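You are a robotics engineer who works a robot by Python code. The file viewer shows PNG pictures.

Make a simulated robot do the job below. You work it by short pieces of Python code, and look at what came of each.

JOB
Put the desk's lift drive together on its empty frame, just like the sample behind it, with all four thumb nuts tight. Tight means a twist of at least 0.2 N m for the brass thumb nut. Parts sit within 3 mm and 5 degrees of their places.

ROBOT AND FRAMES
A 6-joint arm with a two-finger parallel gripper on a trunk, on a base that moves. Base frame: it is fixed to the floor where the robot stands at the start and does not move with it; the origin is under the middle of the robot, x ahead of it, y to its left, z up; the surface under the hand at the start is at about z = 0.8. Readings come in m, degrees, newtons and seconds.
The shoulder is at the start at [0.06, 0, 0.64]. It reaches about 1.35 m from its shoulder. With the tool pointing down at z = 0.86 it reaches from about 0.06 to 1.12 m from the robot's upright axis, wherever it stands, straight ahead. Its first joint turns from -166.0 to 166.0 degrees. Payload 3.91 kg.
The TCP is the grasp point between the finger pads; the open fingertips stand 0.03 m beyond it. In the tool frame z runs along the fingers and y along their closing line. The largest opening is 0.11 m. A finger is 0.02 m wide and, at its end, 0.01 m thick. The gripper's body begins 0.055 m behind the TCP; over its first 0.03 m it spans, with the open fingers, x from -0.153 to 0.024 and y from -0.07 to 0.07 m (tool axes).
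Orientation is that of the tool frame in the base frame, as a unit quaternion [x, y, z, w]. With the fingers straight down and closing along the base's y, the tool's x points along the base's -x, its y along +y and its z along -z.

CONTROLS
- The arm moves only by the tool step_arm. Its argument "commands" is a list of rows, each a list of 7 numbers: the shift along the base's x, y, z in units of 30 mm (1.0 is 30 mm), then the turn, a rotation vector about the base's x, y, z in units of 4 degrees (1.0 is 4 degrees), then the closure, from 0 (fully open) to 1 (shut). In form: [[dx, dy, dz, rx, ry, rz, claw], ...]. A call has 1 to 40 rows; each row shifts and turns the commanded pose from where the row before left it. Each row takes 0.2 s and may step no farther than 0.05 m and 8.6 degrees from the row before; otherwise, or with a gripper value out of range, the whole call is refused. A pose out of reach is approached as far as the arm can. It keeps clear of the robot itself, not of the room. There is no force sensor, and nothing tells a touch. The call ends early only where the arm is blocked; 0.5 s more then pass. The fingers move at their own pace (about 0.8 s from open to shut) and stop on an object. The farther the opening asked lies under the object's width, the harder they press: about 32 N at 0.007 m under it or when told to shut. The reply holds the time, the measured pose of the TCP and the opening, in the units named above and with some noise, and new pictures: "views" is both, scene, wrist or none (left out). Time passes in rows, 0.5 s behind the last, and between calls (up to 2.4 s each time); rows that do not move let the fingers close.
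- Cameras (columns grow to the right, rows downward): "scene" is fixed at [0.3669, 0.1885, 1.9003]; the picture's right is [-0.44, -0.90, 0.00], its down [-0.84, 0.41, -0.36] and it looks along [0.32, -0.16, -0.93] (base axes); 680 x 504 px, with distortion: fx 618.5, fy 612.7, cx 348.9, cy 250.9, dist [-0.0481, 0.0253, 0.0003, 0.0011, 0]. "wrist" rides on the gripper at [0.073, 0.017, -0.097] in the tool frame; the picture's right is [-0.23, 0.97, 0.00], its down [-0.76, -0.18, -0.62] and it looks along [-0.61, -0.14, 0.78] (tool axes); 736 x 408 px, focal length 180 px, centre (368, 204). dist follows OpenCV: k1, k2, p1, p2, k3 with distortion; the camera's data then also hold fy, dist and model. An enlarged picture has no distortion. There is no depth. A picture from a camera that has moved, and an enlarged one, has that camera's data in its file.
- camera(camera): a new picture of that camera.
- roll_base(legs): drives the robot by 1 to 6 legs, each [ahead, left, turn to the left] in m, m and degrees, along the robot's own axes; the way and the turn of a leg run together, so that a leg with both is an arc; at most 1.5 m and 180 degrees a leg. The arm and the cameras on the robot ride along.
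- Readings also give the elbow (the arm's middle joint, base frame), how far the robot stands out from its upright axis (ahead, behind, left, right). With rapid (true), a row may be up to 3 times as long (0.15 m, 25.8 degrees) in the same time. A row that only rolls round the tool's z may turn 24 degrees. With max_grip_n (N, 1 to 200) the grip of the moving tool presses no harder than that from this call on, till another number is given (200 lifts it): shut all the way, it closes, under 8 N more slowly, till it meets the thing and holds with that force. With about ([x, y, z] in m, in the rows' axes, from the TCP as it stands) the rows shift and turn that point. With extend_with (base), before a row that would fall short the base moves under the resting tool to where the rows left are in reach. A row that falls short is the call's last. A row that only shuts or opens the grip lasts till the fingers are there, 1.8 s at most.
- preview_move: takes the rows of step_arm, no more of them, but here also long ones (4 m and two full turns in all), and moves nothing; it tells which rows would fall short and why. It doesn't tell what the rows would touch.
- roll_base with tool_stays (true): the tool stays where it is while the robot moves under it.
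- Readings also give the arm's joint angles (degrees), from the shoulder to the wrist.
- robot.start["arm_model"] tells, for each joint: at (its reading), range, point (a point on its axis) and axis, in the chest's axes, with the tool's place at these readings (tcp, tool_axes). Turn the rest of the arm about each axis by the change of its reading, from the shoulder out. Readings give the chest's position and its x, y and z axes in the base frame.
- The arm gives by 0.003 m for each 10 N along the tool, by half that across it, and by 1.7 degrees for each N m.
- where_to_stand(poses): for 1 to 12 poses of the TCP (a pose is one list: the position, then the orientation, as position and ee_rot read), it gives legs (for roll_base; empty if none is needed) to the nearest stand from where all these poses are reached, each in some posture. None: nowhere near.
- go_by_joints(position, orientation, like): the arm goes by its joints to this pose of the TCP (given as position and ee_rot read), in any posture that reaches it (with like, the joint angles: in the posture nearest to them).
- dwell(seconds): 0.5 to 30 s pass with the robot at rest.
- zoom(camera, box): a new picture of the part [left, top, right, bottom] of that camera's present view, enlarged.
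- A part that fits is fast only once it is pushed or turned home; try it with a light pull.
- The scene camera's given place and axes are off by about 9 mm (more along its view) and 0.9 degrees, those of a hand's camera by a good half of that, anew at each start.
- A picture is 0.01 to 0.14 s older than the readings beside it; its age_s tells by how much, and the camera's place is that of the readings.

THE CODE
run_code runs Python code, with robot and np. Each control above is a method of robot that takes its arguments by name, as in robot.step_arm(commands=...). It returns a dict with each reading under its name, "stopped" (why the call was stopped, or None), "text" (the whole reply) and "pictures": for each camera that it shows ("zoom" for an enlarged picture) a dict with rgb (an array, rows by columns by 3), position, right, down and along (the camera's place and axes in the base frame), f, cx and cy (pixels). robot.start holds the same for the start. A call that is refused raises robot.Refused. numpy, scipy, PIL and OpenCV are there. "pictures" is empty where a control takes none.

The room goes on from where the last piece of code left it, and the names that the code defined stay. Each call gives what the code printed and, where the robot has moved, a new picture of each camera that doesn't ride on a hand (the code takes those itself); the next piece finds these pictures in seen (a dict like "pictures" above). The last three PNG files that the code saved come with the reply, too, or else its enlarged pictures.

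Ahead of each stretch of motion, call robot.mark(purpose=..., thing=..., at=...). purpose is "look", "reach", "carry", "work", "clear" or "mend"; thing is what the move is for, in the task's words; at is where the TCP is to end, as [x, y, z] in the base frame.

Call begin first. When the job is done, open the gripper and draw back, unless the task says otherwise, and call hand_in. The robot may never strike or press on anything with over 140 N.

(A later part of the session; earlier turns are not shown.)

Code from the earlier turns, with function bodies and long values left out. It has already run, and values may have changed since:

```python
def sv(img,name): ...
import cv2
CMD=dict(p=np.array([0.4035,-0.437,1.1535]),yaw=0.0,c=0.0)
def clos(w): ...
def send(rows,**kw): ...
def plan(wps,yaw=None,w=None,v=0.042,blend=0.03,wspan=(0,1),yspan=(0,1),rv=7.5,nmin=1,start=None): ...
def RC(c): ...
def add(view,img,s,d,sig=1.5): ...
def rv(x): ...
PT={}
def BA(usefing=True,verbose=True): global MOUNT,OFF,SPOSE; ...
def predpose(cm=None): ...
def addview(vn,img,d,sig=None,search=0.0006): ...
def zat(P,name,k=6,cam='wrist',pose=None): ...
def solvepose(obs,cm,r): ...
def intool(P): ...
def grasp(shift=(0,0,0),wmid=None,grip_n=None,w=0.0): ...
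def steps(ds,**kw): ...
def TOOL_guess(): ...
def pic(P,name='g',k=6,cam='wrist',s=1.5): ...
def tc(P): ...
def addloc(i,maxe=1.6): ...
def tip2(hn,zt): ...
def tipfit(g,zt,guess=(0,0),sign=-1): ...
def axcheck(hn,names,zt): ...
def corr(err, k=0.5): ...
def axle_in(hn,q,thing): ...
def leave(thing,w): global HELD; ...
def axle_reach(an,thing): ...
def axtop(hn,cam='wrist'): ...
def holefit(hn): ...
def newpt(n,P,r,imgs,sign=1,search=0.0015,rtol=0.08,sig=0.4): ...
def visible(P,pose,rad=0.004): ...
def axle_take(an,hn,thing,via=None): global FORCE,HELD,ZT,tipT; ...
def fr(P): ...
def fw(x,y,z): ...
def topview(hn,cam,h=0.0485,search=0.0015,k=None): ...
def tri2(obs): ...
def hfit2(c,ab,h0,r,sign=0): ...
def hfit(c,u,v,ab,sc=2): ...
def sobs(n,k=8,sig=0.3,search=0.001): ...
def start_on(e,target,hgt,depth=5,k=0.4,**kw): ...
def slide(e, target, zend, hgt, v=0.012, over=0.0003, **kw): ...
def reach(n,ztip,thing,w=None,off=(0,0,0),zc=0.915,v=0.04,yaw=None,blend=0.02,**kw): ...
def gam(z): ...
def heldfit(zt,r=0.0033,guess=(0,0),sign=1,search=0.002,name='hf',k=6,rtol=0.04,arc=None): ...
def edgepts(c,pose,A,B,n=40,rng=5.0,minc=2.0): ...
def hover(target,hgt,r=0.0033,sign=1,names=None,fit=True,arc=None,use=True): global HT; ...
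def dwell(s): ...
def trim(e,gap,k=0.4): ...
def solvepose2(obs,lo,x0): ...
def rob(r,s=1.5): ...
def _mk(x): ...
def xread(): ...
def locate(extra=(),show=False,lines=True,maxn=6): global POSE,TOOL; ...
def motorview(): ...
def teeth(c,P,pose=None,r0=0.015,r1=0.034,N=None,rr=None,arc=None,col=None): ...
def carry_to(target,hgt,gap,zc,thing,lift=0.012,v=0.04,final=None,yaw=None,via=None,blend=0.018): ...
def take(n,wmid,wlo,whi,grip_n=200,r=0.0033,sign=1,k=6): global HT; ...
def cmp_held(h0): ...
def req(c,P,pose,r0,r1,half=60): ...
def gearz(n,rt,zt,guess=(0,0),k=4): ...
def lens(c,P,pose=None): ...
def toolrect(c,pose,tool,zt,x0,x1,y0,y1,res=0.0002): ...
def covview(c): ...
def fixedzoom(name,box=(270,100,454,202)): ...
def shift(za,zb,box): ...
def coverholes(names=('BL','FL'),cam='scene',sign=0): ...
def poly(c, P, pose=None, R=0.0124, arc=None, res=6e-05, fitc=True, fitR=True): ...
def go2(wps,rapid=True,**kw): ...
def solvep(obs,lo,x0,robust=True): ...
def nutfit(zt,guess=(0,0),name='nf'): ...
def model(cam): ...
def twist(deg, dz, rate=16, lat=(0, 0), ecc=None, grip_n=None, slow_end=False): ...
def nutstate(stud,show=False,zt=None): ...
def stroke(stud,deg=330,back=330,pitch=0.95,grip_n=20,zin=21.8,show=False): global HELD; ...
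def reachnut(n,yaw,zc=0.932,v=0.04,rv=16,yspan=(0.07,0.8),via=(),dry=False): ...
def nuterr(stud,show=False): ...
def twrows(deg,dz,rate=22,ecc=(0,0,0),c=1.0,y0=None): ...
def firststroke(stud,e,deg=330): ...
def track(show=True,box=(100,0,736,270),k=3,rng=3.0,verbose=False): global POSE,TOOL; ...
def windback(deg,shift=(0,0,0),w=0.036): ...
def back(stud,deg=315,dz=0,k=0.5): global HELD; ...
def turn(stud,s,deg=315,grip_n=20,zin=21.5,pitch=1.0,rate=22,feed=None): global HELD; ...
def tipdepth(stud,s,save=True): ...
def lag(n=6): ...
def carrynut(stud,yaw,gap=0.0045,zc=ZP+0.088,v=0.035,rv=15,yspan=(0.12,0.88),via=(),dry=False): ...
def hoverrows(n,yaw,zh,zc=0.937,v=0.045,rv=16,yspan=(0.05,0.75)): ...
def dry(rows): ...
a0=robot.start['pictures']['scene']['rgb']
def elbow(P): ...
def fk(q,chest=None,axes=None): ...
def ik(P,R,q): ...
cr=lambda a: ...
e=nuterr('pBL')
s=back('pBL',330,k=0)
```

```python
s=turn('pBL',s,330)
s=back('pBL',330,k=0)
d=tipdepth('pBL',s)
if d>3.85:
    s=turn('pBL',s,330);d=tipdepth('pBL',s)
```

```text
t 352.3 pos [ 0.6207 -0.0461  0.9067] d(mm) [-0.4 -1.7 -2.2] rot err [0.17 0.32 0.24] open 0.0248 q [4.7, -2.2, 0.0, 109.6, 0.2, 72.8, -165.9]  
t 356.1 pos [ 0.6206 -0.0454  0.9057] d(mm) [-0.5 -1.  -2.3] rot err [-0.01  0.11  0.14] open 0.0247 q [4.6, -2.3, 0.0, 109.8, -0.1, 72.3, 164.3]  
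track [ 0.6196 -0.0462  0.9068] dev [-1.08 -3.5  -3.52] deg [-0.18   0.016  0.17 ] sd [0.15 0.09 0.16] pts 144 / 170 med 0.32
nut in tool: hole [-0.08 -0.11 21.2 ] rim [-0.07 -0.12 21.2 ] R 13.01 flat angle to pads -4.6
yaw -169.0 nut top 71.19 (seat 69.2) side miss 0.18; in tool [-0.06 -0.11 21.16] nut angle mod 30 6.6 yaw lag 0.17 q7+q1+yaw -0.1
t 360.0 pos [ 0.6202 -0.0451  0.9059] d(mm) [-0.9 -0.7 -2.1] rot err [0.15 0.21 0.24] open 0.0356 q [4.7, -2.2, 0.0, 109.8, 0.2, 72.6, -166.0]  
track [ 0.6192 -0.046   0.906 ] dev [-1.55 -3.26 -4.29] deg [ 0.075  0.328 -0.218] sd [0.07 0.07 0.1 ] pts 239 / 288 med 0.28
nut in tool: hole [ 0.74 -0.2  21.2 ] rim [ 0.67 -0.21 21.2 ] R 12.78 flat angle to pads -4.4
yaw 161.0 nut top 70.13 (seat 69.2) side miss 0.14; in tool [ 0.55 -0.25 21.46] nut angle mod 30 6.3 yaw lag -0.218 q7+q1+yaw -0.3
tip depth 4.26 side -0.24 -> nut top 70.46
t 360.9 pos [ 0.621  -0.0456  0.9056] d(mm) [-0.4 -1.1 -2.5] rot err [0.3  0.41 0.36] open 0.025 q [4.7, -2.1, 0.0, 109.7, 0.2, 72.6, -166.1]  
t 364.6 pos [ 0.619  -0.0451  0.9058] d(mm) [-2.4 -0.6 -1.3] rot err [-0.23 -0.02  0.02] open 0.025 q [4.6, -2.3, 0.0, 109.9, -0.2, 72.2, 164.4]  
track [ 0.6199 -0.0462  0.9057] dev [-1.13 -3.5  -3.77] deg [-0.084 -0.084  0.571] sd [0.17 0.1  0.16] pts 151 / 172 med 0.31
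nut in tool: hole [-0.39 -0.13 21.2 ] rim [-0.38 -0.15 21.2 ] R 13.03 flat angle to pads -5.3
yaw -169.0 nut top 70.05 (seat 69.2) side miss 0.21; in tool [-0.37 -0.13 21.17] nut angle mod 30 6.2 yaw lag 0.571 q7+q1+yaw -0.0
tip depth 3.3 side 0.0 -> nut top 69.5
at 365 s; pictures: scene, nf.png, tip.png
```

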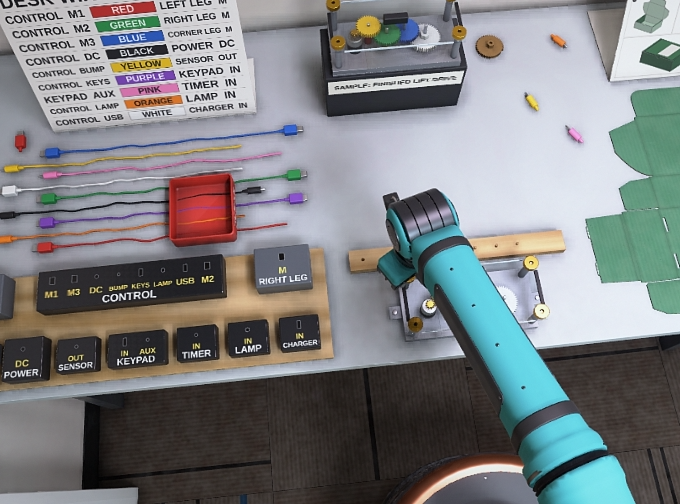

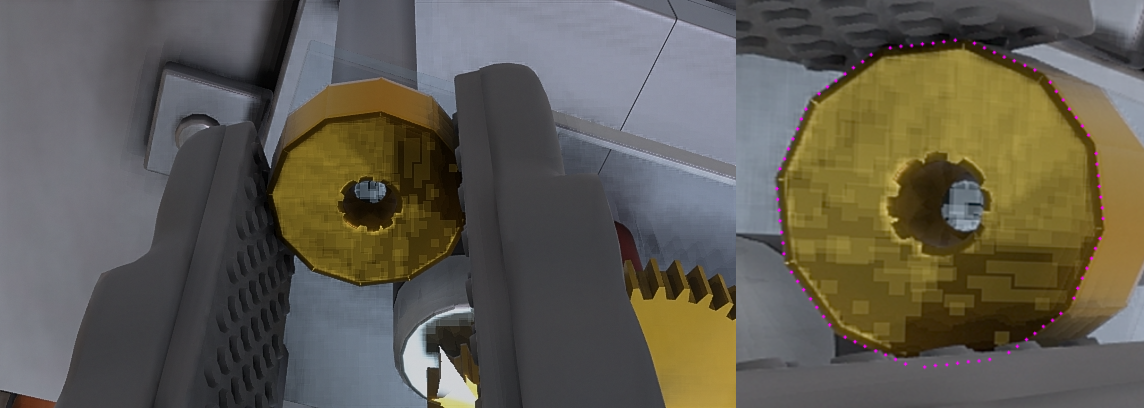

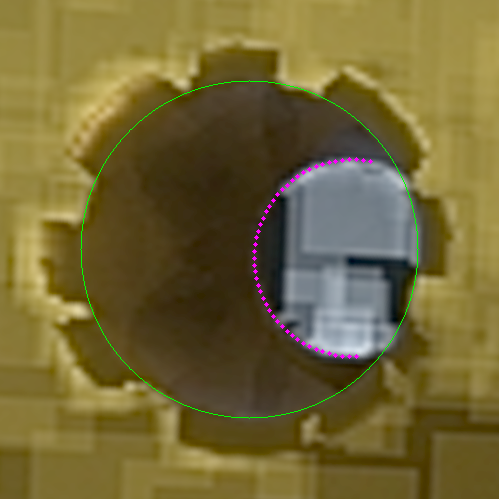

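```python
s=back('pBL',240,k=0,dz=0.3)
s=turn('pBL',s,180,grip_n=30,rate=18)
d=tipdepth('pBL',s)
```

```text
t 368.0 pos [ 0.6181 -0.0455  0.9056] d(mm) [-3.3 -1.  -1.8] rot err [0.19 0.13 0.61] open 0.0361 q [4.8, -2.3, 0.0, 109.9, 0.2, 72.3, -76.4]  
track [ 0.619  -0.0458  0.9044] dev [-1.99 -3.13 -5.34] deg [-0.011 -0.039  0.419] sd [0.11 0.12 0.09] pts 148 / 160 med 0.29
nut in tool: hole [-0.54 -0.41 21.2 ] rim [-0.58 -0.5  21.2 ] R 13.02 flat angle to pads -5.7
yaw 71.0 nut top 69.51 (seat 69.2) side miss 0.22; in tool [-0.1  -0.31 20.44] nut angle mod 30 5.7 yaw lag 0.419 q7+q1+yaw -0.6
t 368.9 pos [ 0.6186 -0.0451  0.9061] d(mm) [-3.2 -0.5 -2.1] rot err [0.25 0.04 0.04] open 0.0231 q [4.7, -2.3, 0.0, 109.9, 0.2, 72.2, -75.8]  
t 371.6 pos [ 0.6189 -0.0454  0.9047] d(mm) [-2.9 -0.8 -3. ] rot err [-0.27  0.37  0.45] open 0.0247 q [4.5, -2.1, 0.0, 109.8, -0.3, 72.4, 104.0]  
track [ 0.6194 -0.0461  0.905 ] dev [-2.   -3.29 -4.99] deg [-0.199 -0.     0.804] sd [0.15 0.15 0.1 ] pts 140 / 154 med 0.3
nut in tool: hole [-0.14 -0.16 21.2 ] rim [-0.16 -0.12 21.2 ] R 12.67 flat angle to pads 14.6
yaw -109.0 nut top 70.00 (seat 69.2) side miss 0.07; in tool [ 0.25 -0.02 20.54] nut angle mod 30 26.4 yaw lag 0.804 q7+q1+yaw -0.5
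tip depth 3.3 side -0.06 -> nut top 69.5
at 372 s; pictures: scene, nf.png, tip.png
```

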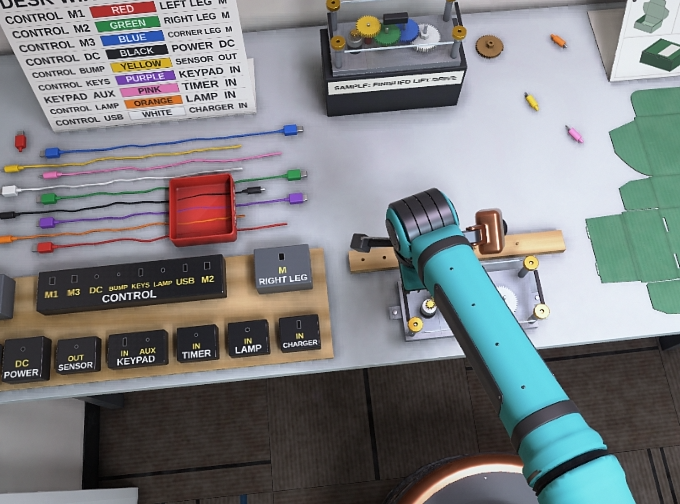

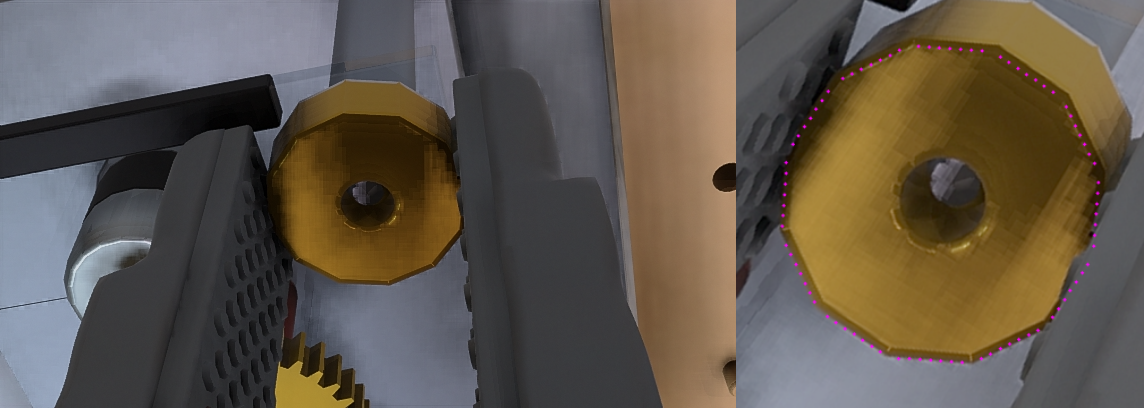

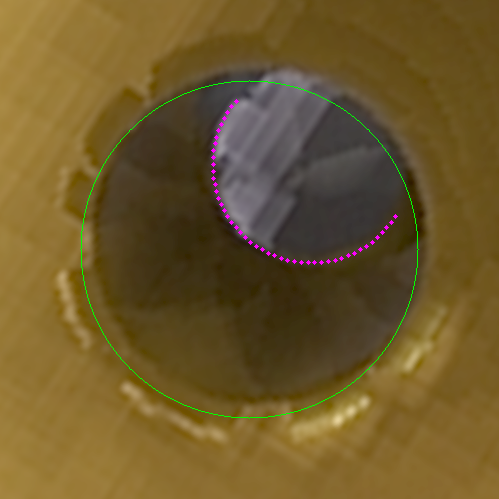

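```python
send(twrows(34,0,rate=7))
s=nutstate('pBL')
```

```text
t 373.6 pos [ 0.6191 -0.0452  0.9047] d(mm) [-2.7 -0.6 -3. ] rot err [-0.04  0.11  0.7 ] open 0.0244 q [4.6, -2.2, 0.0, 109.8, -0.1, 72.3, 137.7]  
track [ 0.62   -0.0456  0.9051] dev [-1.45 -2.75 -4.88] deg [-0.334  0.029  0.769] sd [0.14 0.15 0.14] pts 125 / 132 med 0.27
nut in tool: hole [-0.19 -0.04 21.2 ] rim [-0.16 -0.03 21.2 ] R 12.35 flat angle to pads -13.3
yaw -143.0 nut top 68.95 (seat 69.2) side miss 0.10; in tool [-0.49 -0.13 21.71] nut angle mod 30 24.5 yaw lag 0.769 q7+q1+yaw -0.7
at 374 s; pictures: scene, nf.png
```

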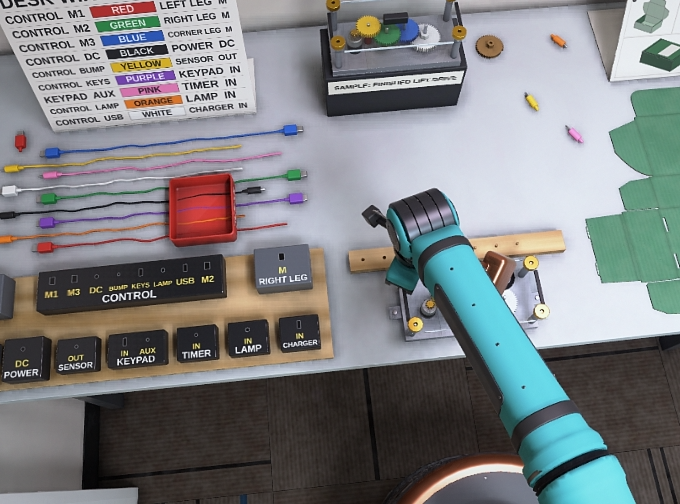

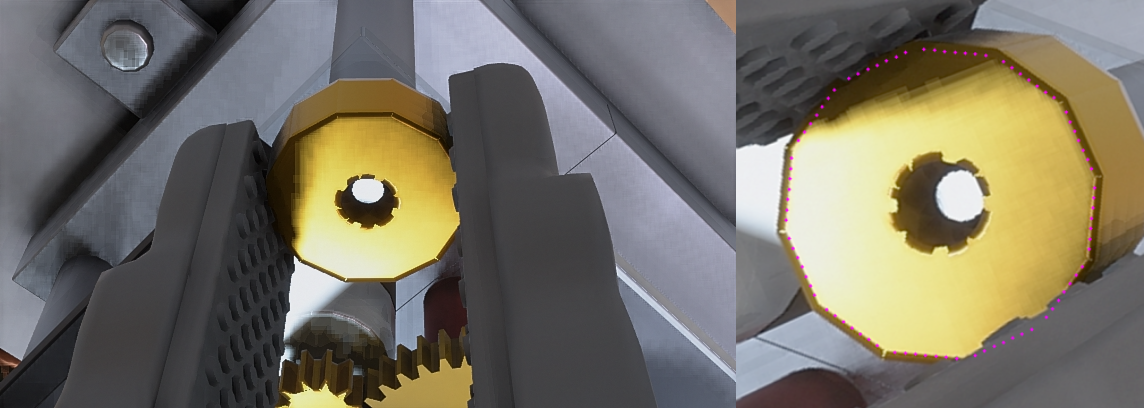

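```python
leave('thumb nut',0.040)
s=nutstate('pBL',show=True);d=tipdepth('pBL',s)
```

```text
t 374.9 pos [ 0.6186 -0.0451  0.9052] d(mm) [-3.2 -0.5 -2.5] rot err [-0.04  0.11  0.2 ] open 0.04 q [4.6, -2.3, 0.0, 109.8, -0.1, 72.4, 138.2]  
track [ 0.6195 -0.0452  0.906 ] dev [-1.92 -2.42 -3.96] deg [-0.29  -0.     0.236] sd [0.13 0.15 0.15] pts 126 / 133 med 0.29
nut in tool: hole [ 0.1  0.8 21.2] rim [ 0.04  0.75 21.2 ] R 12.53 flat angle to pads -12.9
yaw -143.0 nut top 69.62 (seat 69.2) side miss 0.13; in tool [-0.39  0.65 21.96] nut angle mod 30 24.4 yaw lag 0.236 q7+q1+yaw -0.2
tip depth 2.78 side 0.0 -> nut top 68.98
at 375 s; pictures: scene, track.png, nf.png, tip.png
```

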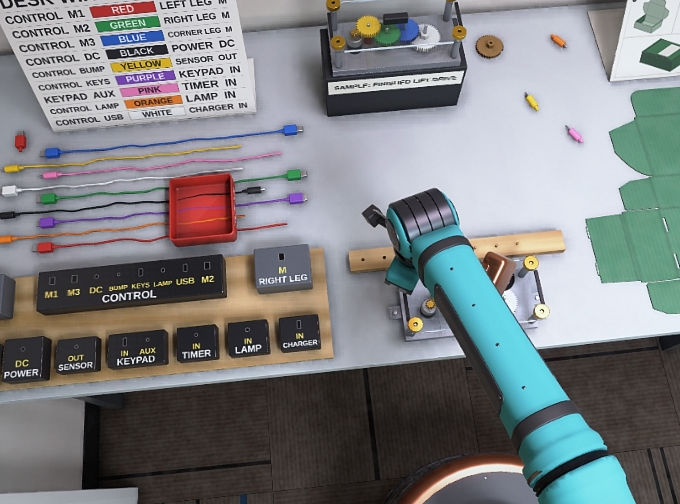

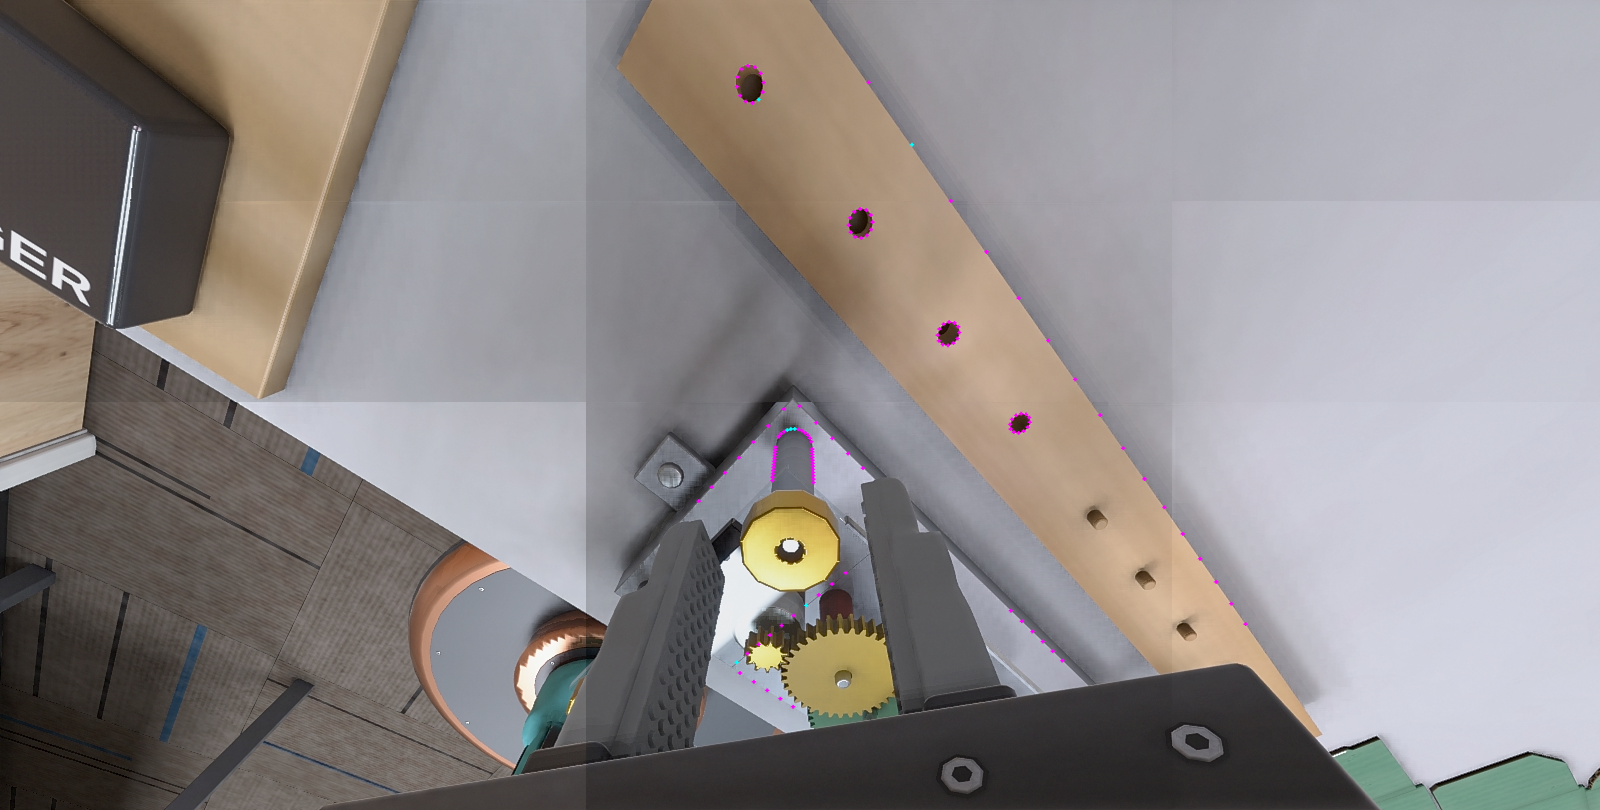

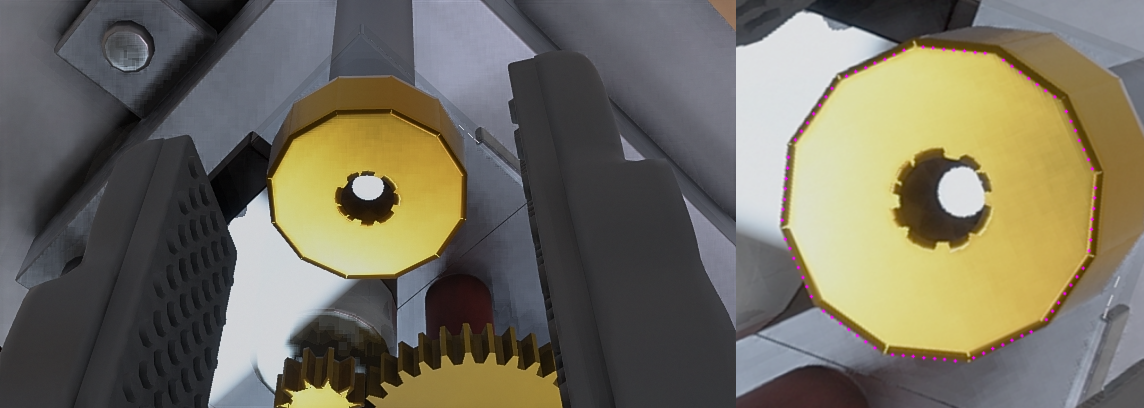

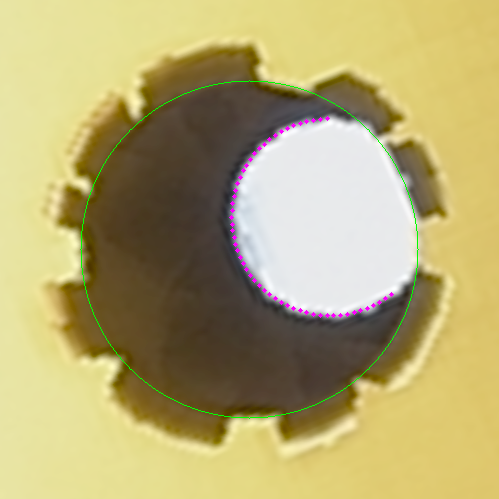

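```python
p=CMD['p'].copy();d_=np.r_[(PT['pFL']-TOOL[0])[:2],0.9052-TOOL[0][2]];e_=p+d_
rows=plan([p+[0,0,0.013]],v=0.008);st=dict(p=p+[0,0,0.013],yaw=CMD['yaw'],c=CMD['c'])
rows+=plan([p+[0,0,0.026],e_+[0,0,0.027],e_+[0,0,0.012]],start=st,blend=0.014,v=0.025,yaw=-113.5,yspan=(0.1,0.85))
rows+=[[0,0,-k_/30,0,0,0,CMD['c']] for k_ in (5,4.5,2.5)]
P=TOOL[0]+np.cumsum(np.array(rows)[:,:3],0)*0.03;print([fr(q).round(0).tolist() for q in P])
robot.mark(purpose='reach',thing='thumb nut',at=[float(PT['pFL'][0]),float(PT['pFL'][1]),0.905])
send(rows)
s=nutstate('pFL');d=tipdepth('pFL',s)
```

```text
[[11.0, 99.0, 98.0], [11.0, 99.0, 105.0], [11.0, 99.0, 111.0], [11.0, 89.0, 117.0], [11.0, 71.0, 118.0], [11.0, 53.0, 118.0], [11.0, 35.0, 118.0], [12.0, 17.0, 117.0], [12.0, 12.0, 107.0], [12.0, 12.0, 103.0], [12.0, 12.0, 98.0], [12.0, 12.0, 93.0], [12.0, 12.0, 91.0]]
t 377.8 pos [ 0.5367 -0.0163  0.905 ] d(mm) [-2.4 -1.3 -1.9] rot err [-0.16  0.03 -0.01] open 0.04 q [1.9, -10.3, 0.0, 117.7, -0.1, 72.5, 111.7]  
track [ 0.5369 -0.0166  0.9046] dev [-1.77 -3.31 -4.52] deg [-0.324  0.024  0.003] sd [0.11 0.11 0.17] pts 159 / 177 med 0.28
nut in tool: hole [ 0.96 -0.57 21.2 ] rim [ 0.97 -0.57 21.2 ] R 12.99 flat angle to pads -8.8
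yaw -113.5 nut top 68.88 (seat 69.2) side miss 0.07; in tool [ 0.9  -0.59 21.31] nut angle mod 30 27.7 yaw lag 0.003 q7+q1+yaw 0.1
tip depth 2.86 side 0.0 -> nut top 69.06
at 378 s; pictures: scene, nf.png, tip.png
```

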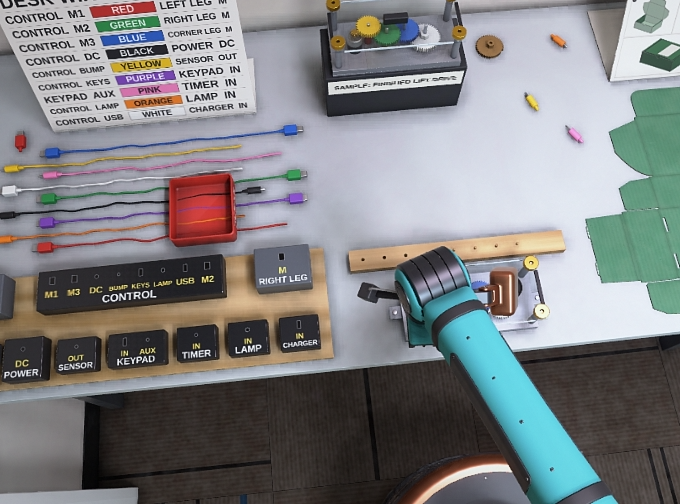

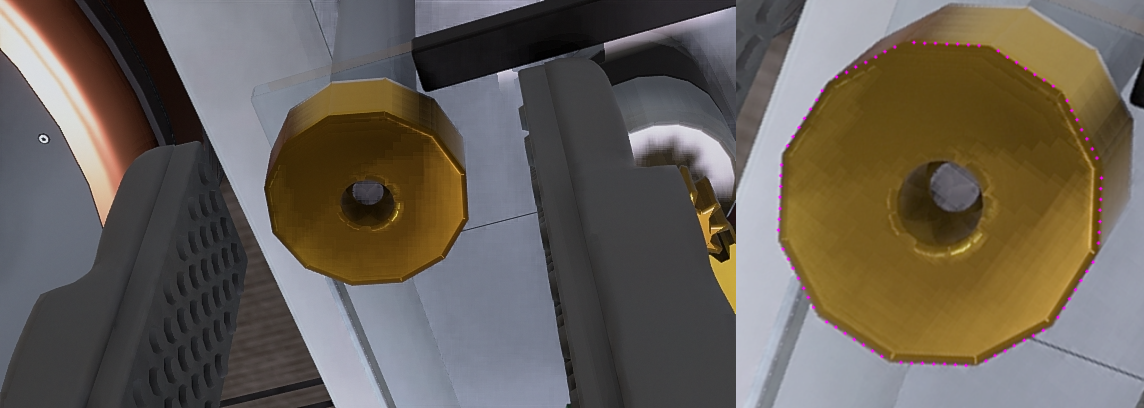

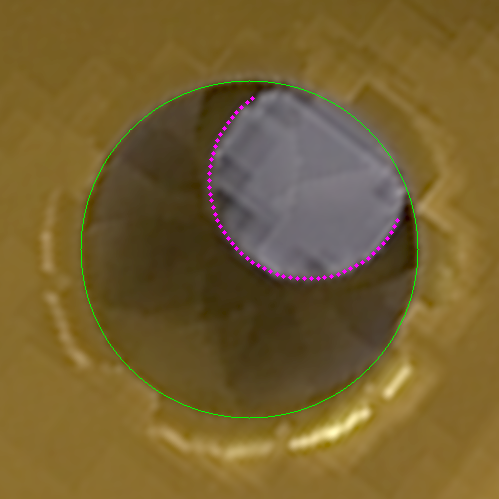

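```python
robot.mark(purpose='work',thing='thumb nut',at=[float(PT['pFL'][0]),float(PT['pFL'][1]),0.905])
s=turn('pFL',s,16,grip_n=30,rate=4.5,feed=0)
```

```text
t 378.7 pos [ 0.5366 -0.0151  0.9046] d(mm) [-2.4 -0.8 -2.4] rot err [-0.22  0.13 -0.01] open 0.0232 q [1.8, -10.3, 0.0, 117.7, -0.2, 72.7, 111.8]  
t 380.1 pos [ 0.5368 -0.0148  0.9046] d(mm) [-2.2 -0.5 -2.4] rot err [-0.1   0.21  0.94] open 0.0233 q [1.8, -10.2, 0.0, 117.6, -0.1, 72.8, 126.8]  
track [ 0.5368 -0.0156  0.9043] dev [-1.83 -2.99 -5.  ] deg [-0.273  0.124  1.413] sd [0.14 0.11 0.19] pts 129 / 151 med 0.28
nut in tool: hole [-0.2  -0.14 21.2 ] rim [-0.11 -0.17 21.2 ] R 12.39 flat angle to pads -4.7
yaw -129.5 nut top 69.00 (seat 69.2) side miss 0.18; in tool [ 0.06 -0.09 20.85] nut angle mod 30 17.2 yaw lag 1.413 q7+q1+yaw -0.9
at 380 s; pictures: scene, nf.png
```

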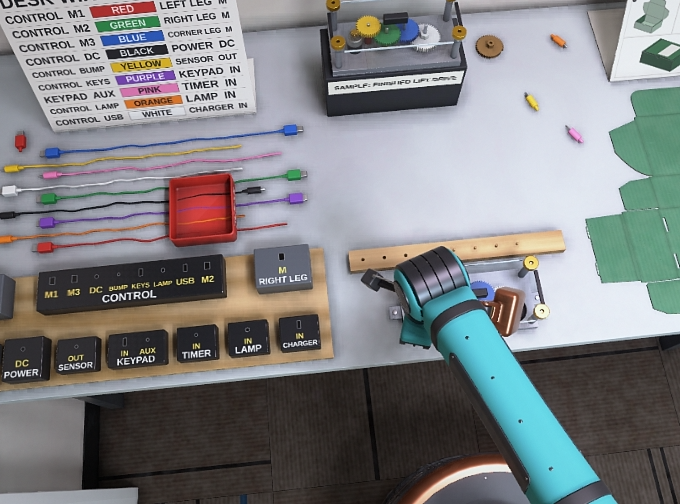

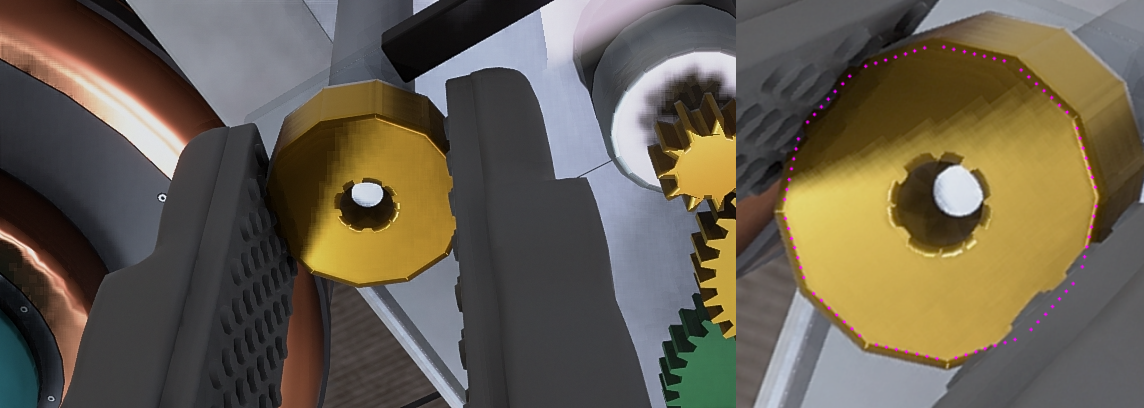

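```python
tgt=np.array([0.50,0.11,1.03])
robot.mark(purpose='clear',thing='thumb nut',at=[float(x) for x in tgt]);HELD=None
p=CMD['p'].copy();c=clos(0.040)
rows=[[0,0,0,0,0,0,c]];st=dict(p=p,yaw=CMD['yaw'],c=c)
rows+=plan([p+[0,0,0.014]],v=0.008,start=st);st=dict(p=p+[0,0,0.014],yaw=CMD['yaw'],c=c)
rows+=plan([p+[0,0,0.06],tgt],start=st,blend=0.03,v=0.04,w=0.11,wspan=(0.15,1))
print(robot.preview_move(commands=[[float(x) for x in q] for q in rows])['text'])
r=send(rows,max_grip_n=200)
za_=robot.zoom(camera='scene',box=[385,225,565,358])['pictures']['zoom']['rgb'];zb_=robot.zoom(camera='scene',box=[310,0,490,133])['pictures']['zoom']['rgb']
sv(np.hstack([za_,zb_]),'cmp.png')
w=robot.camera(camera='wrist')['pictures']['wrist']['rgb'];sv(cv2.resize(w,None,fx=2,fy=2,interpolation=cv2.INTER_CUBIC),'w.png')
a1=robot.camera(camera='scene')['pictures']['scene']['rgb'];sv(np.hstack([a0,a1]),'sa.png')
```

```text
every row is in reach
t 382.8 pos [0.4968 0.1086 1.0282] d(mm) [-3.2 -1.4 -1.8] rot err [-0.35  0.21  0.07] open 0.1099 q [-14.1, -14.0, 0.0, 108.0, -0.2, 86.3, 143.6]
at 383 s; pictures: scene, cmp.png, w.png, sa.png
```

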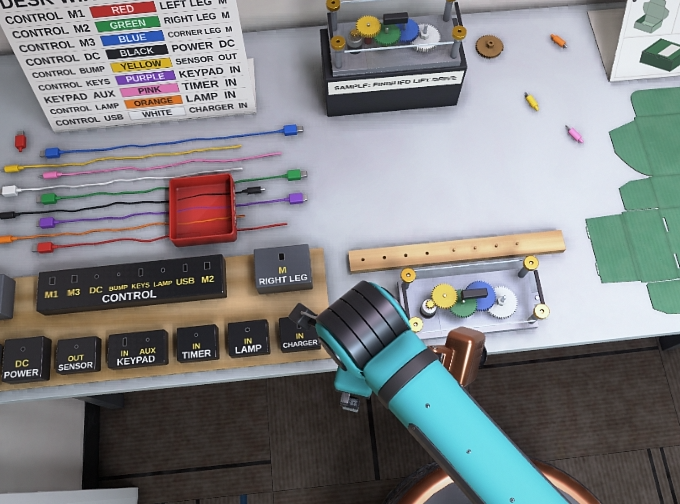

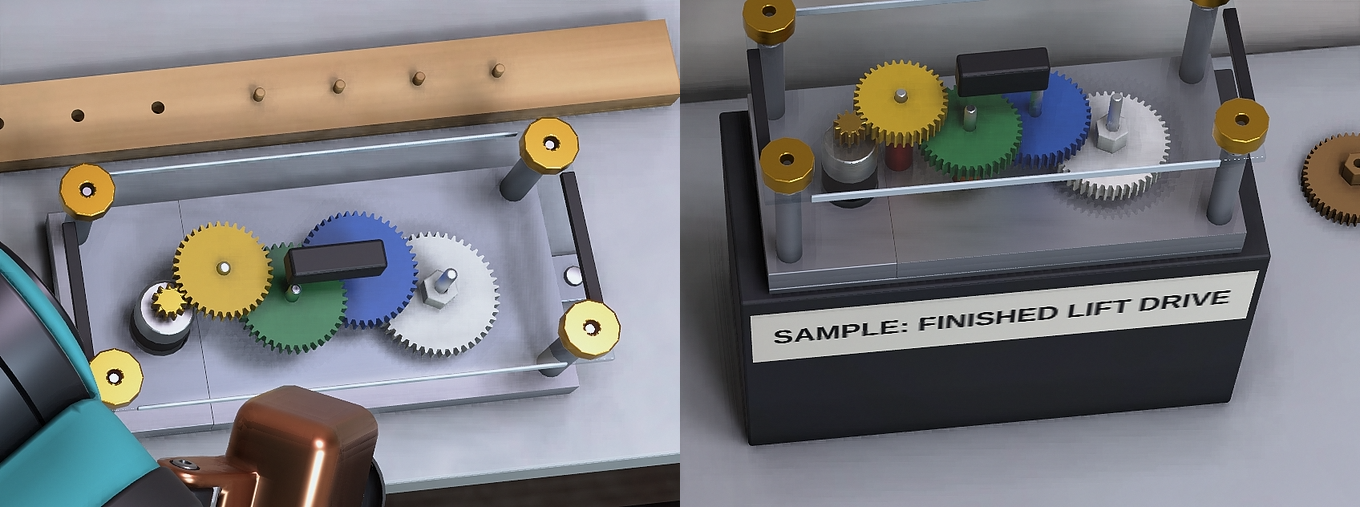

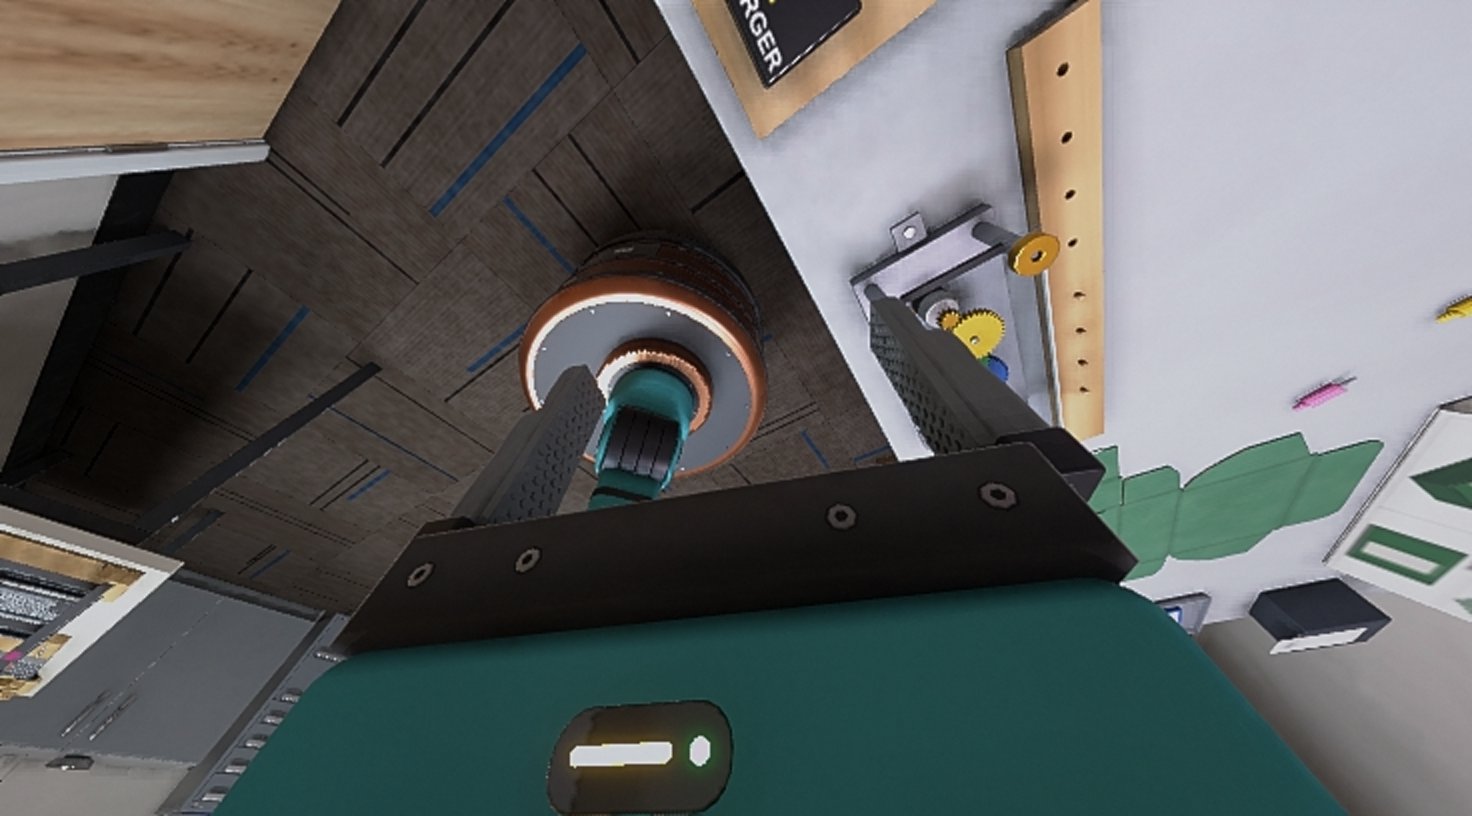

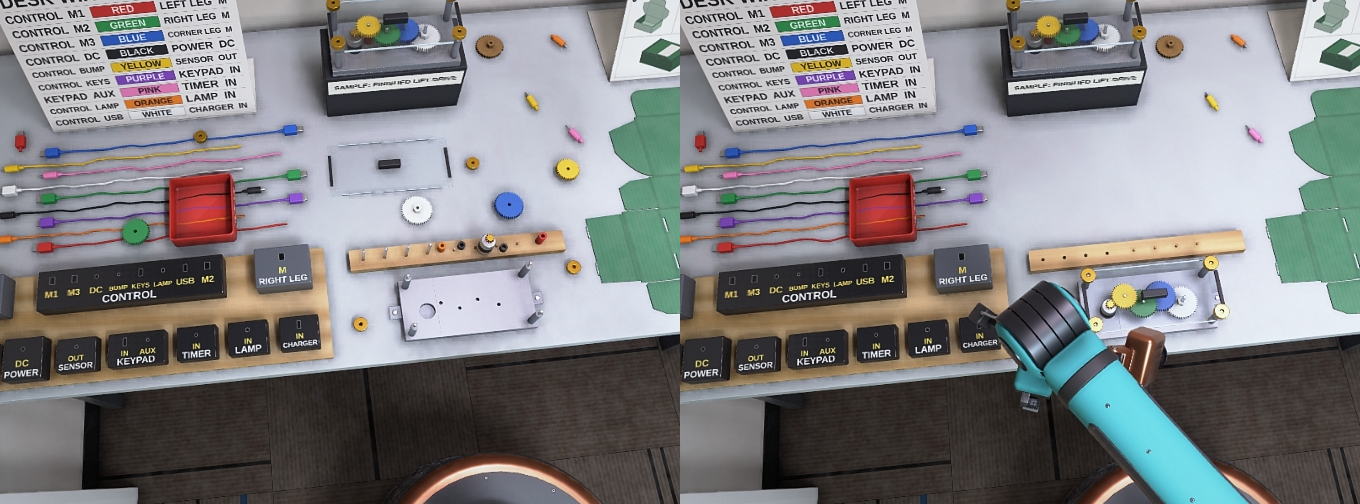

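Request:
hand_in()

```text
Handed in.
```

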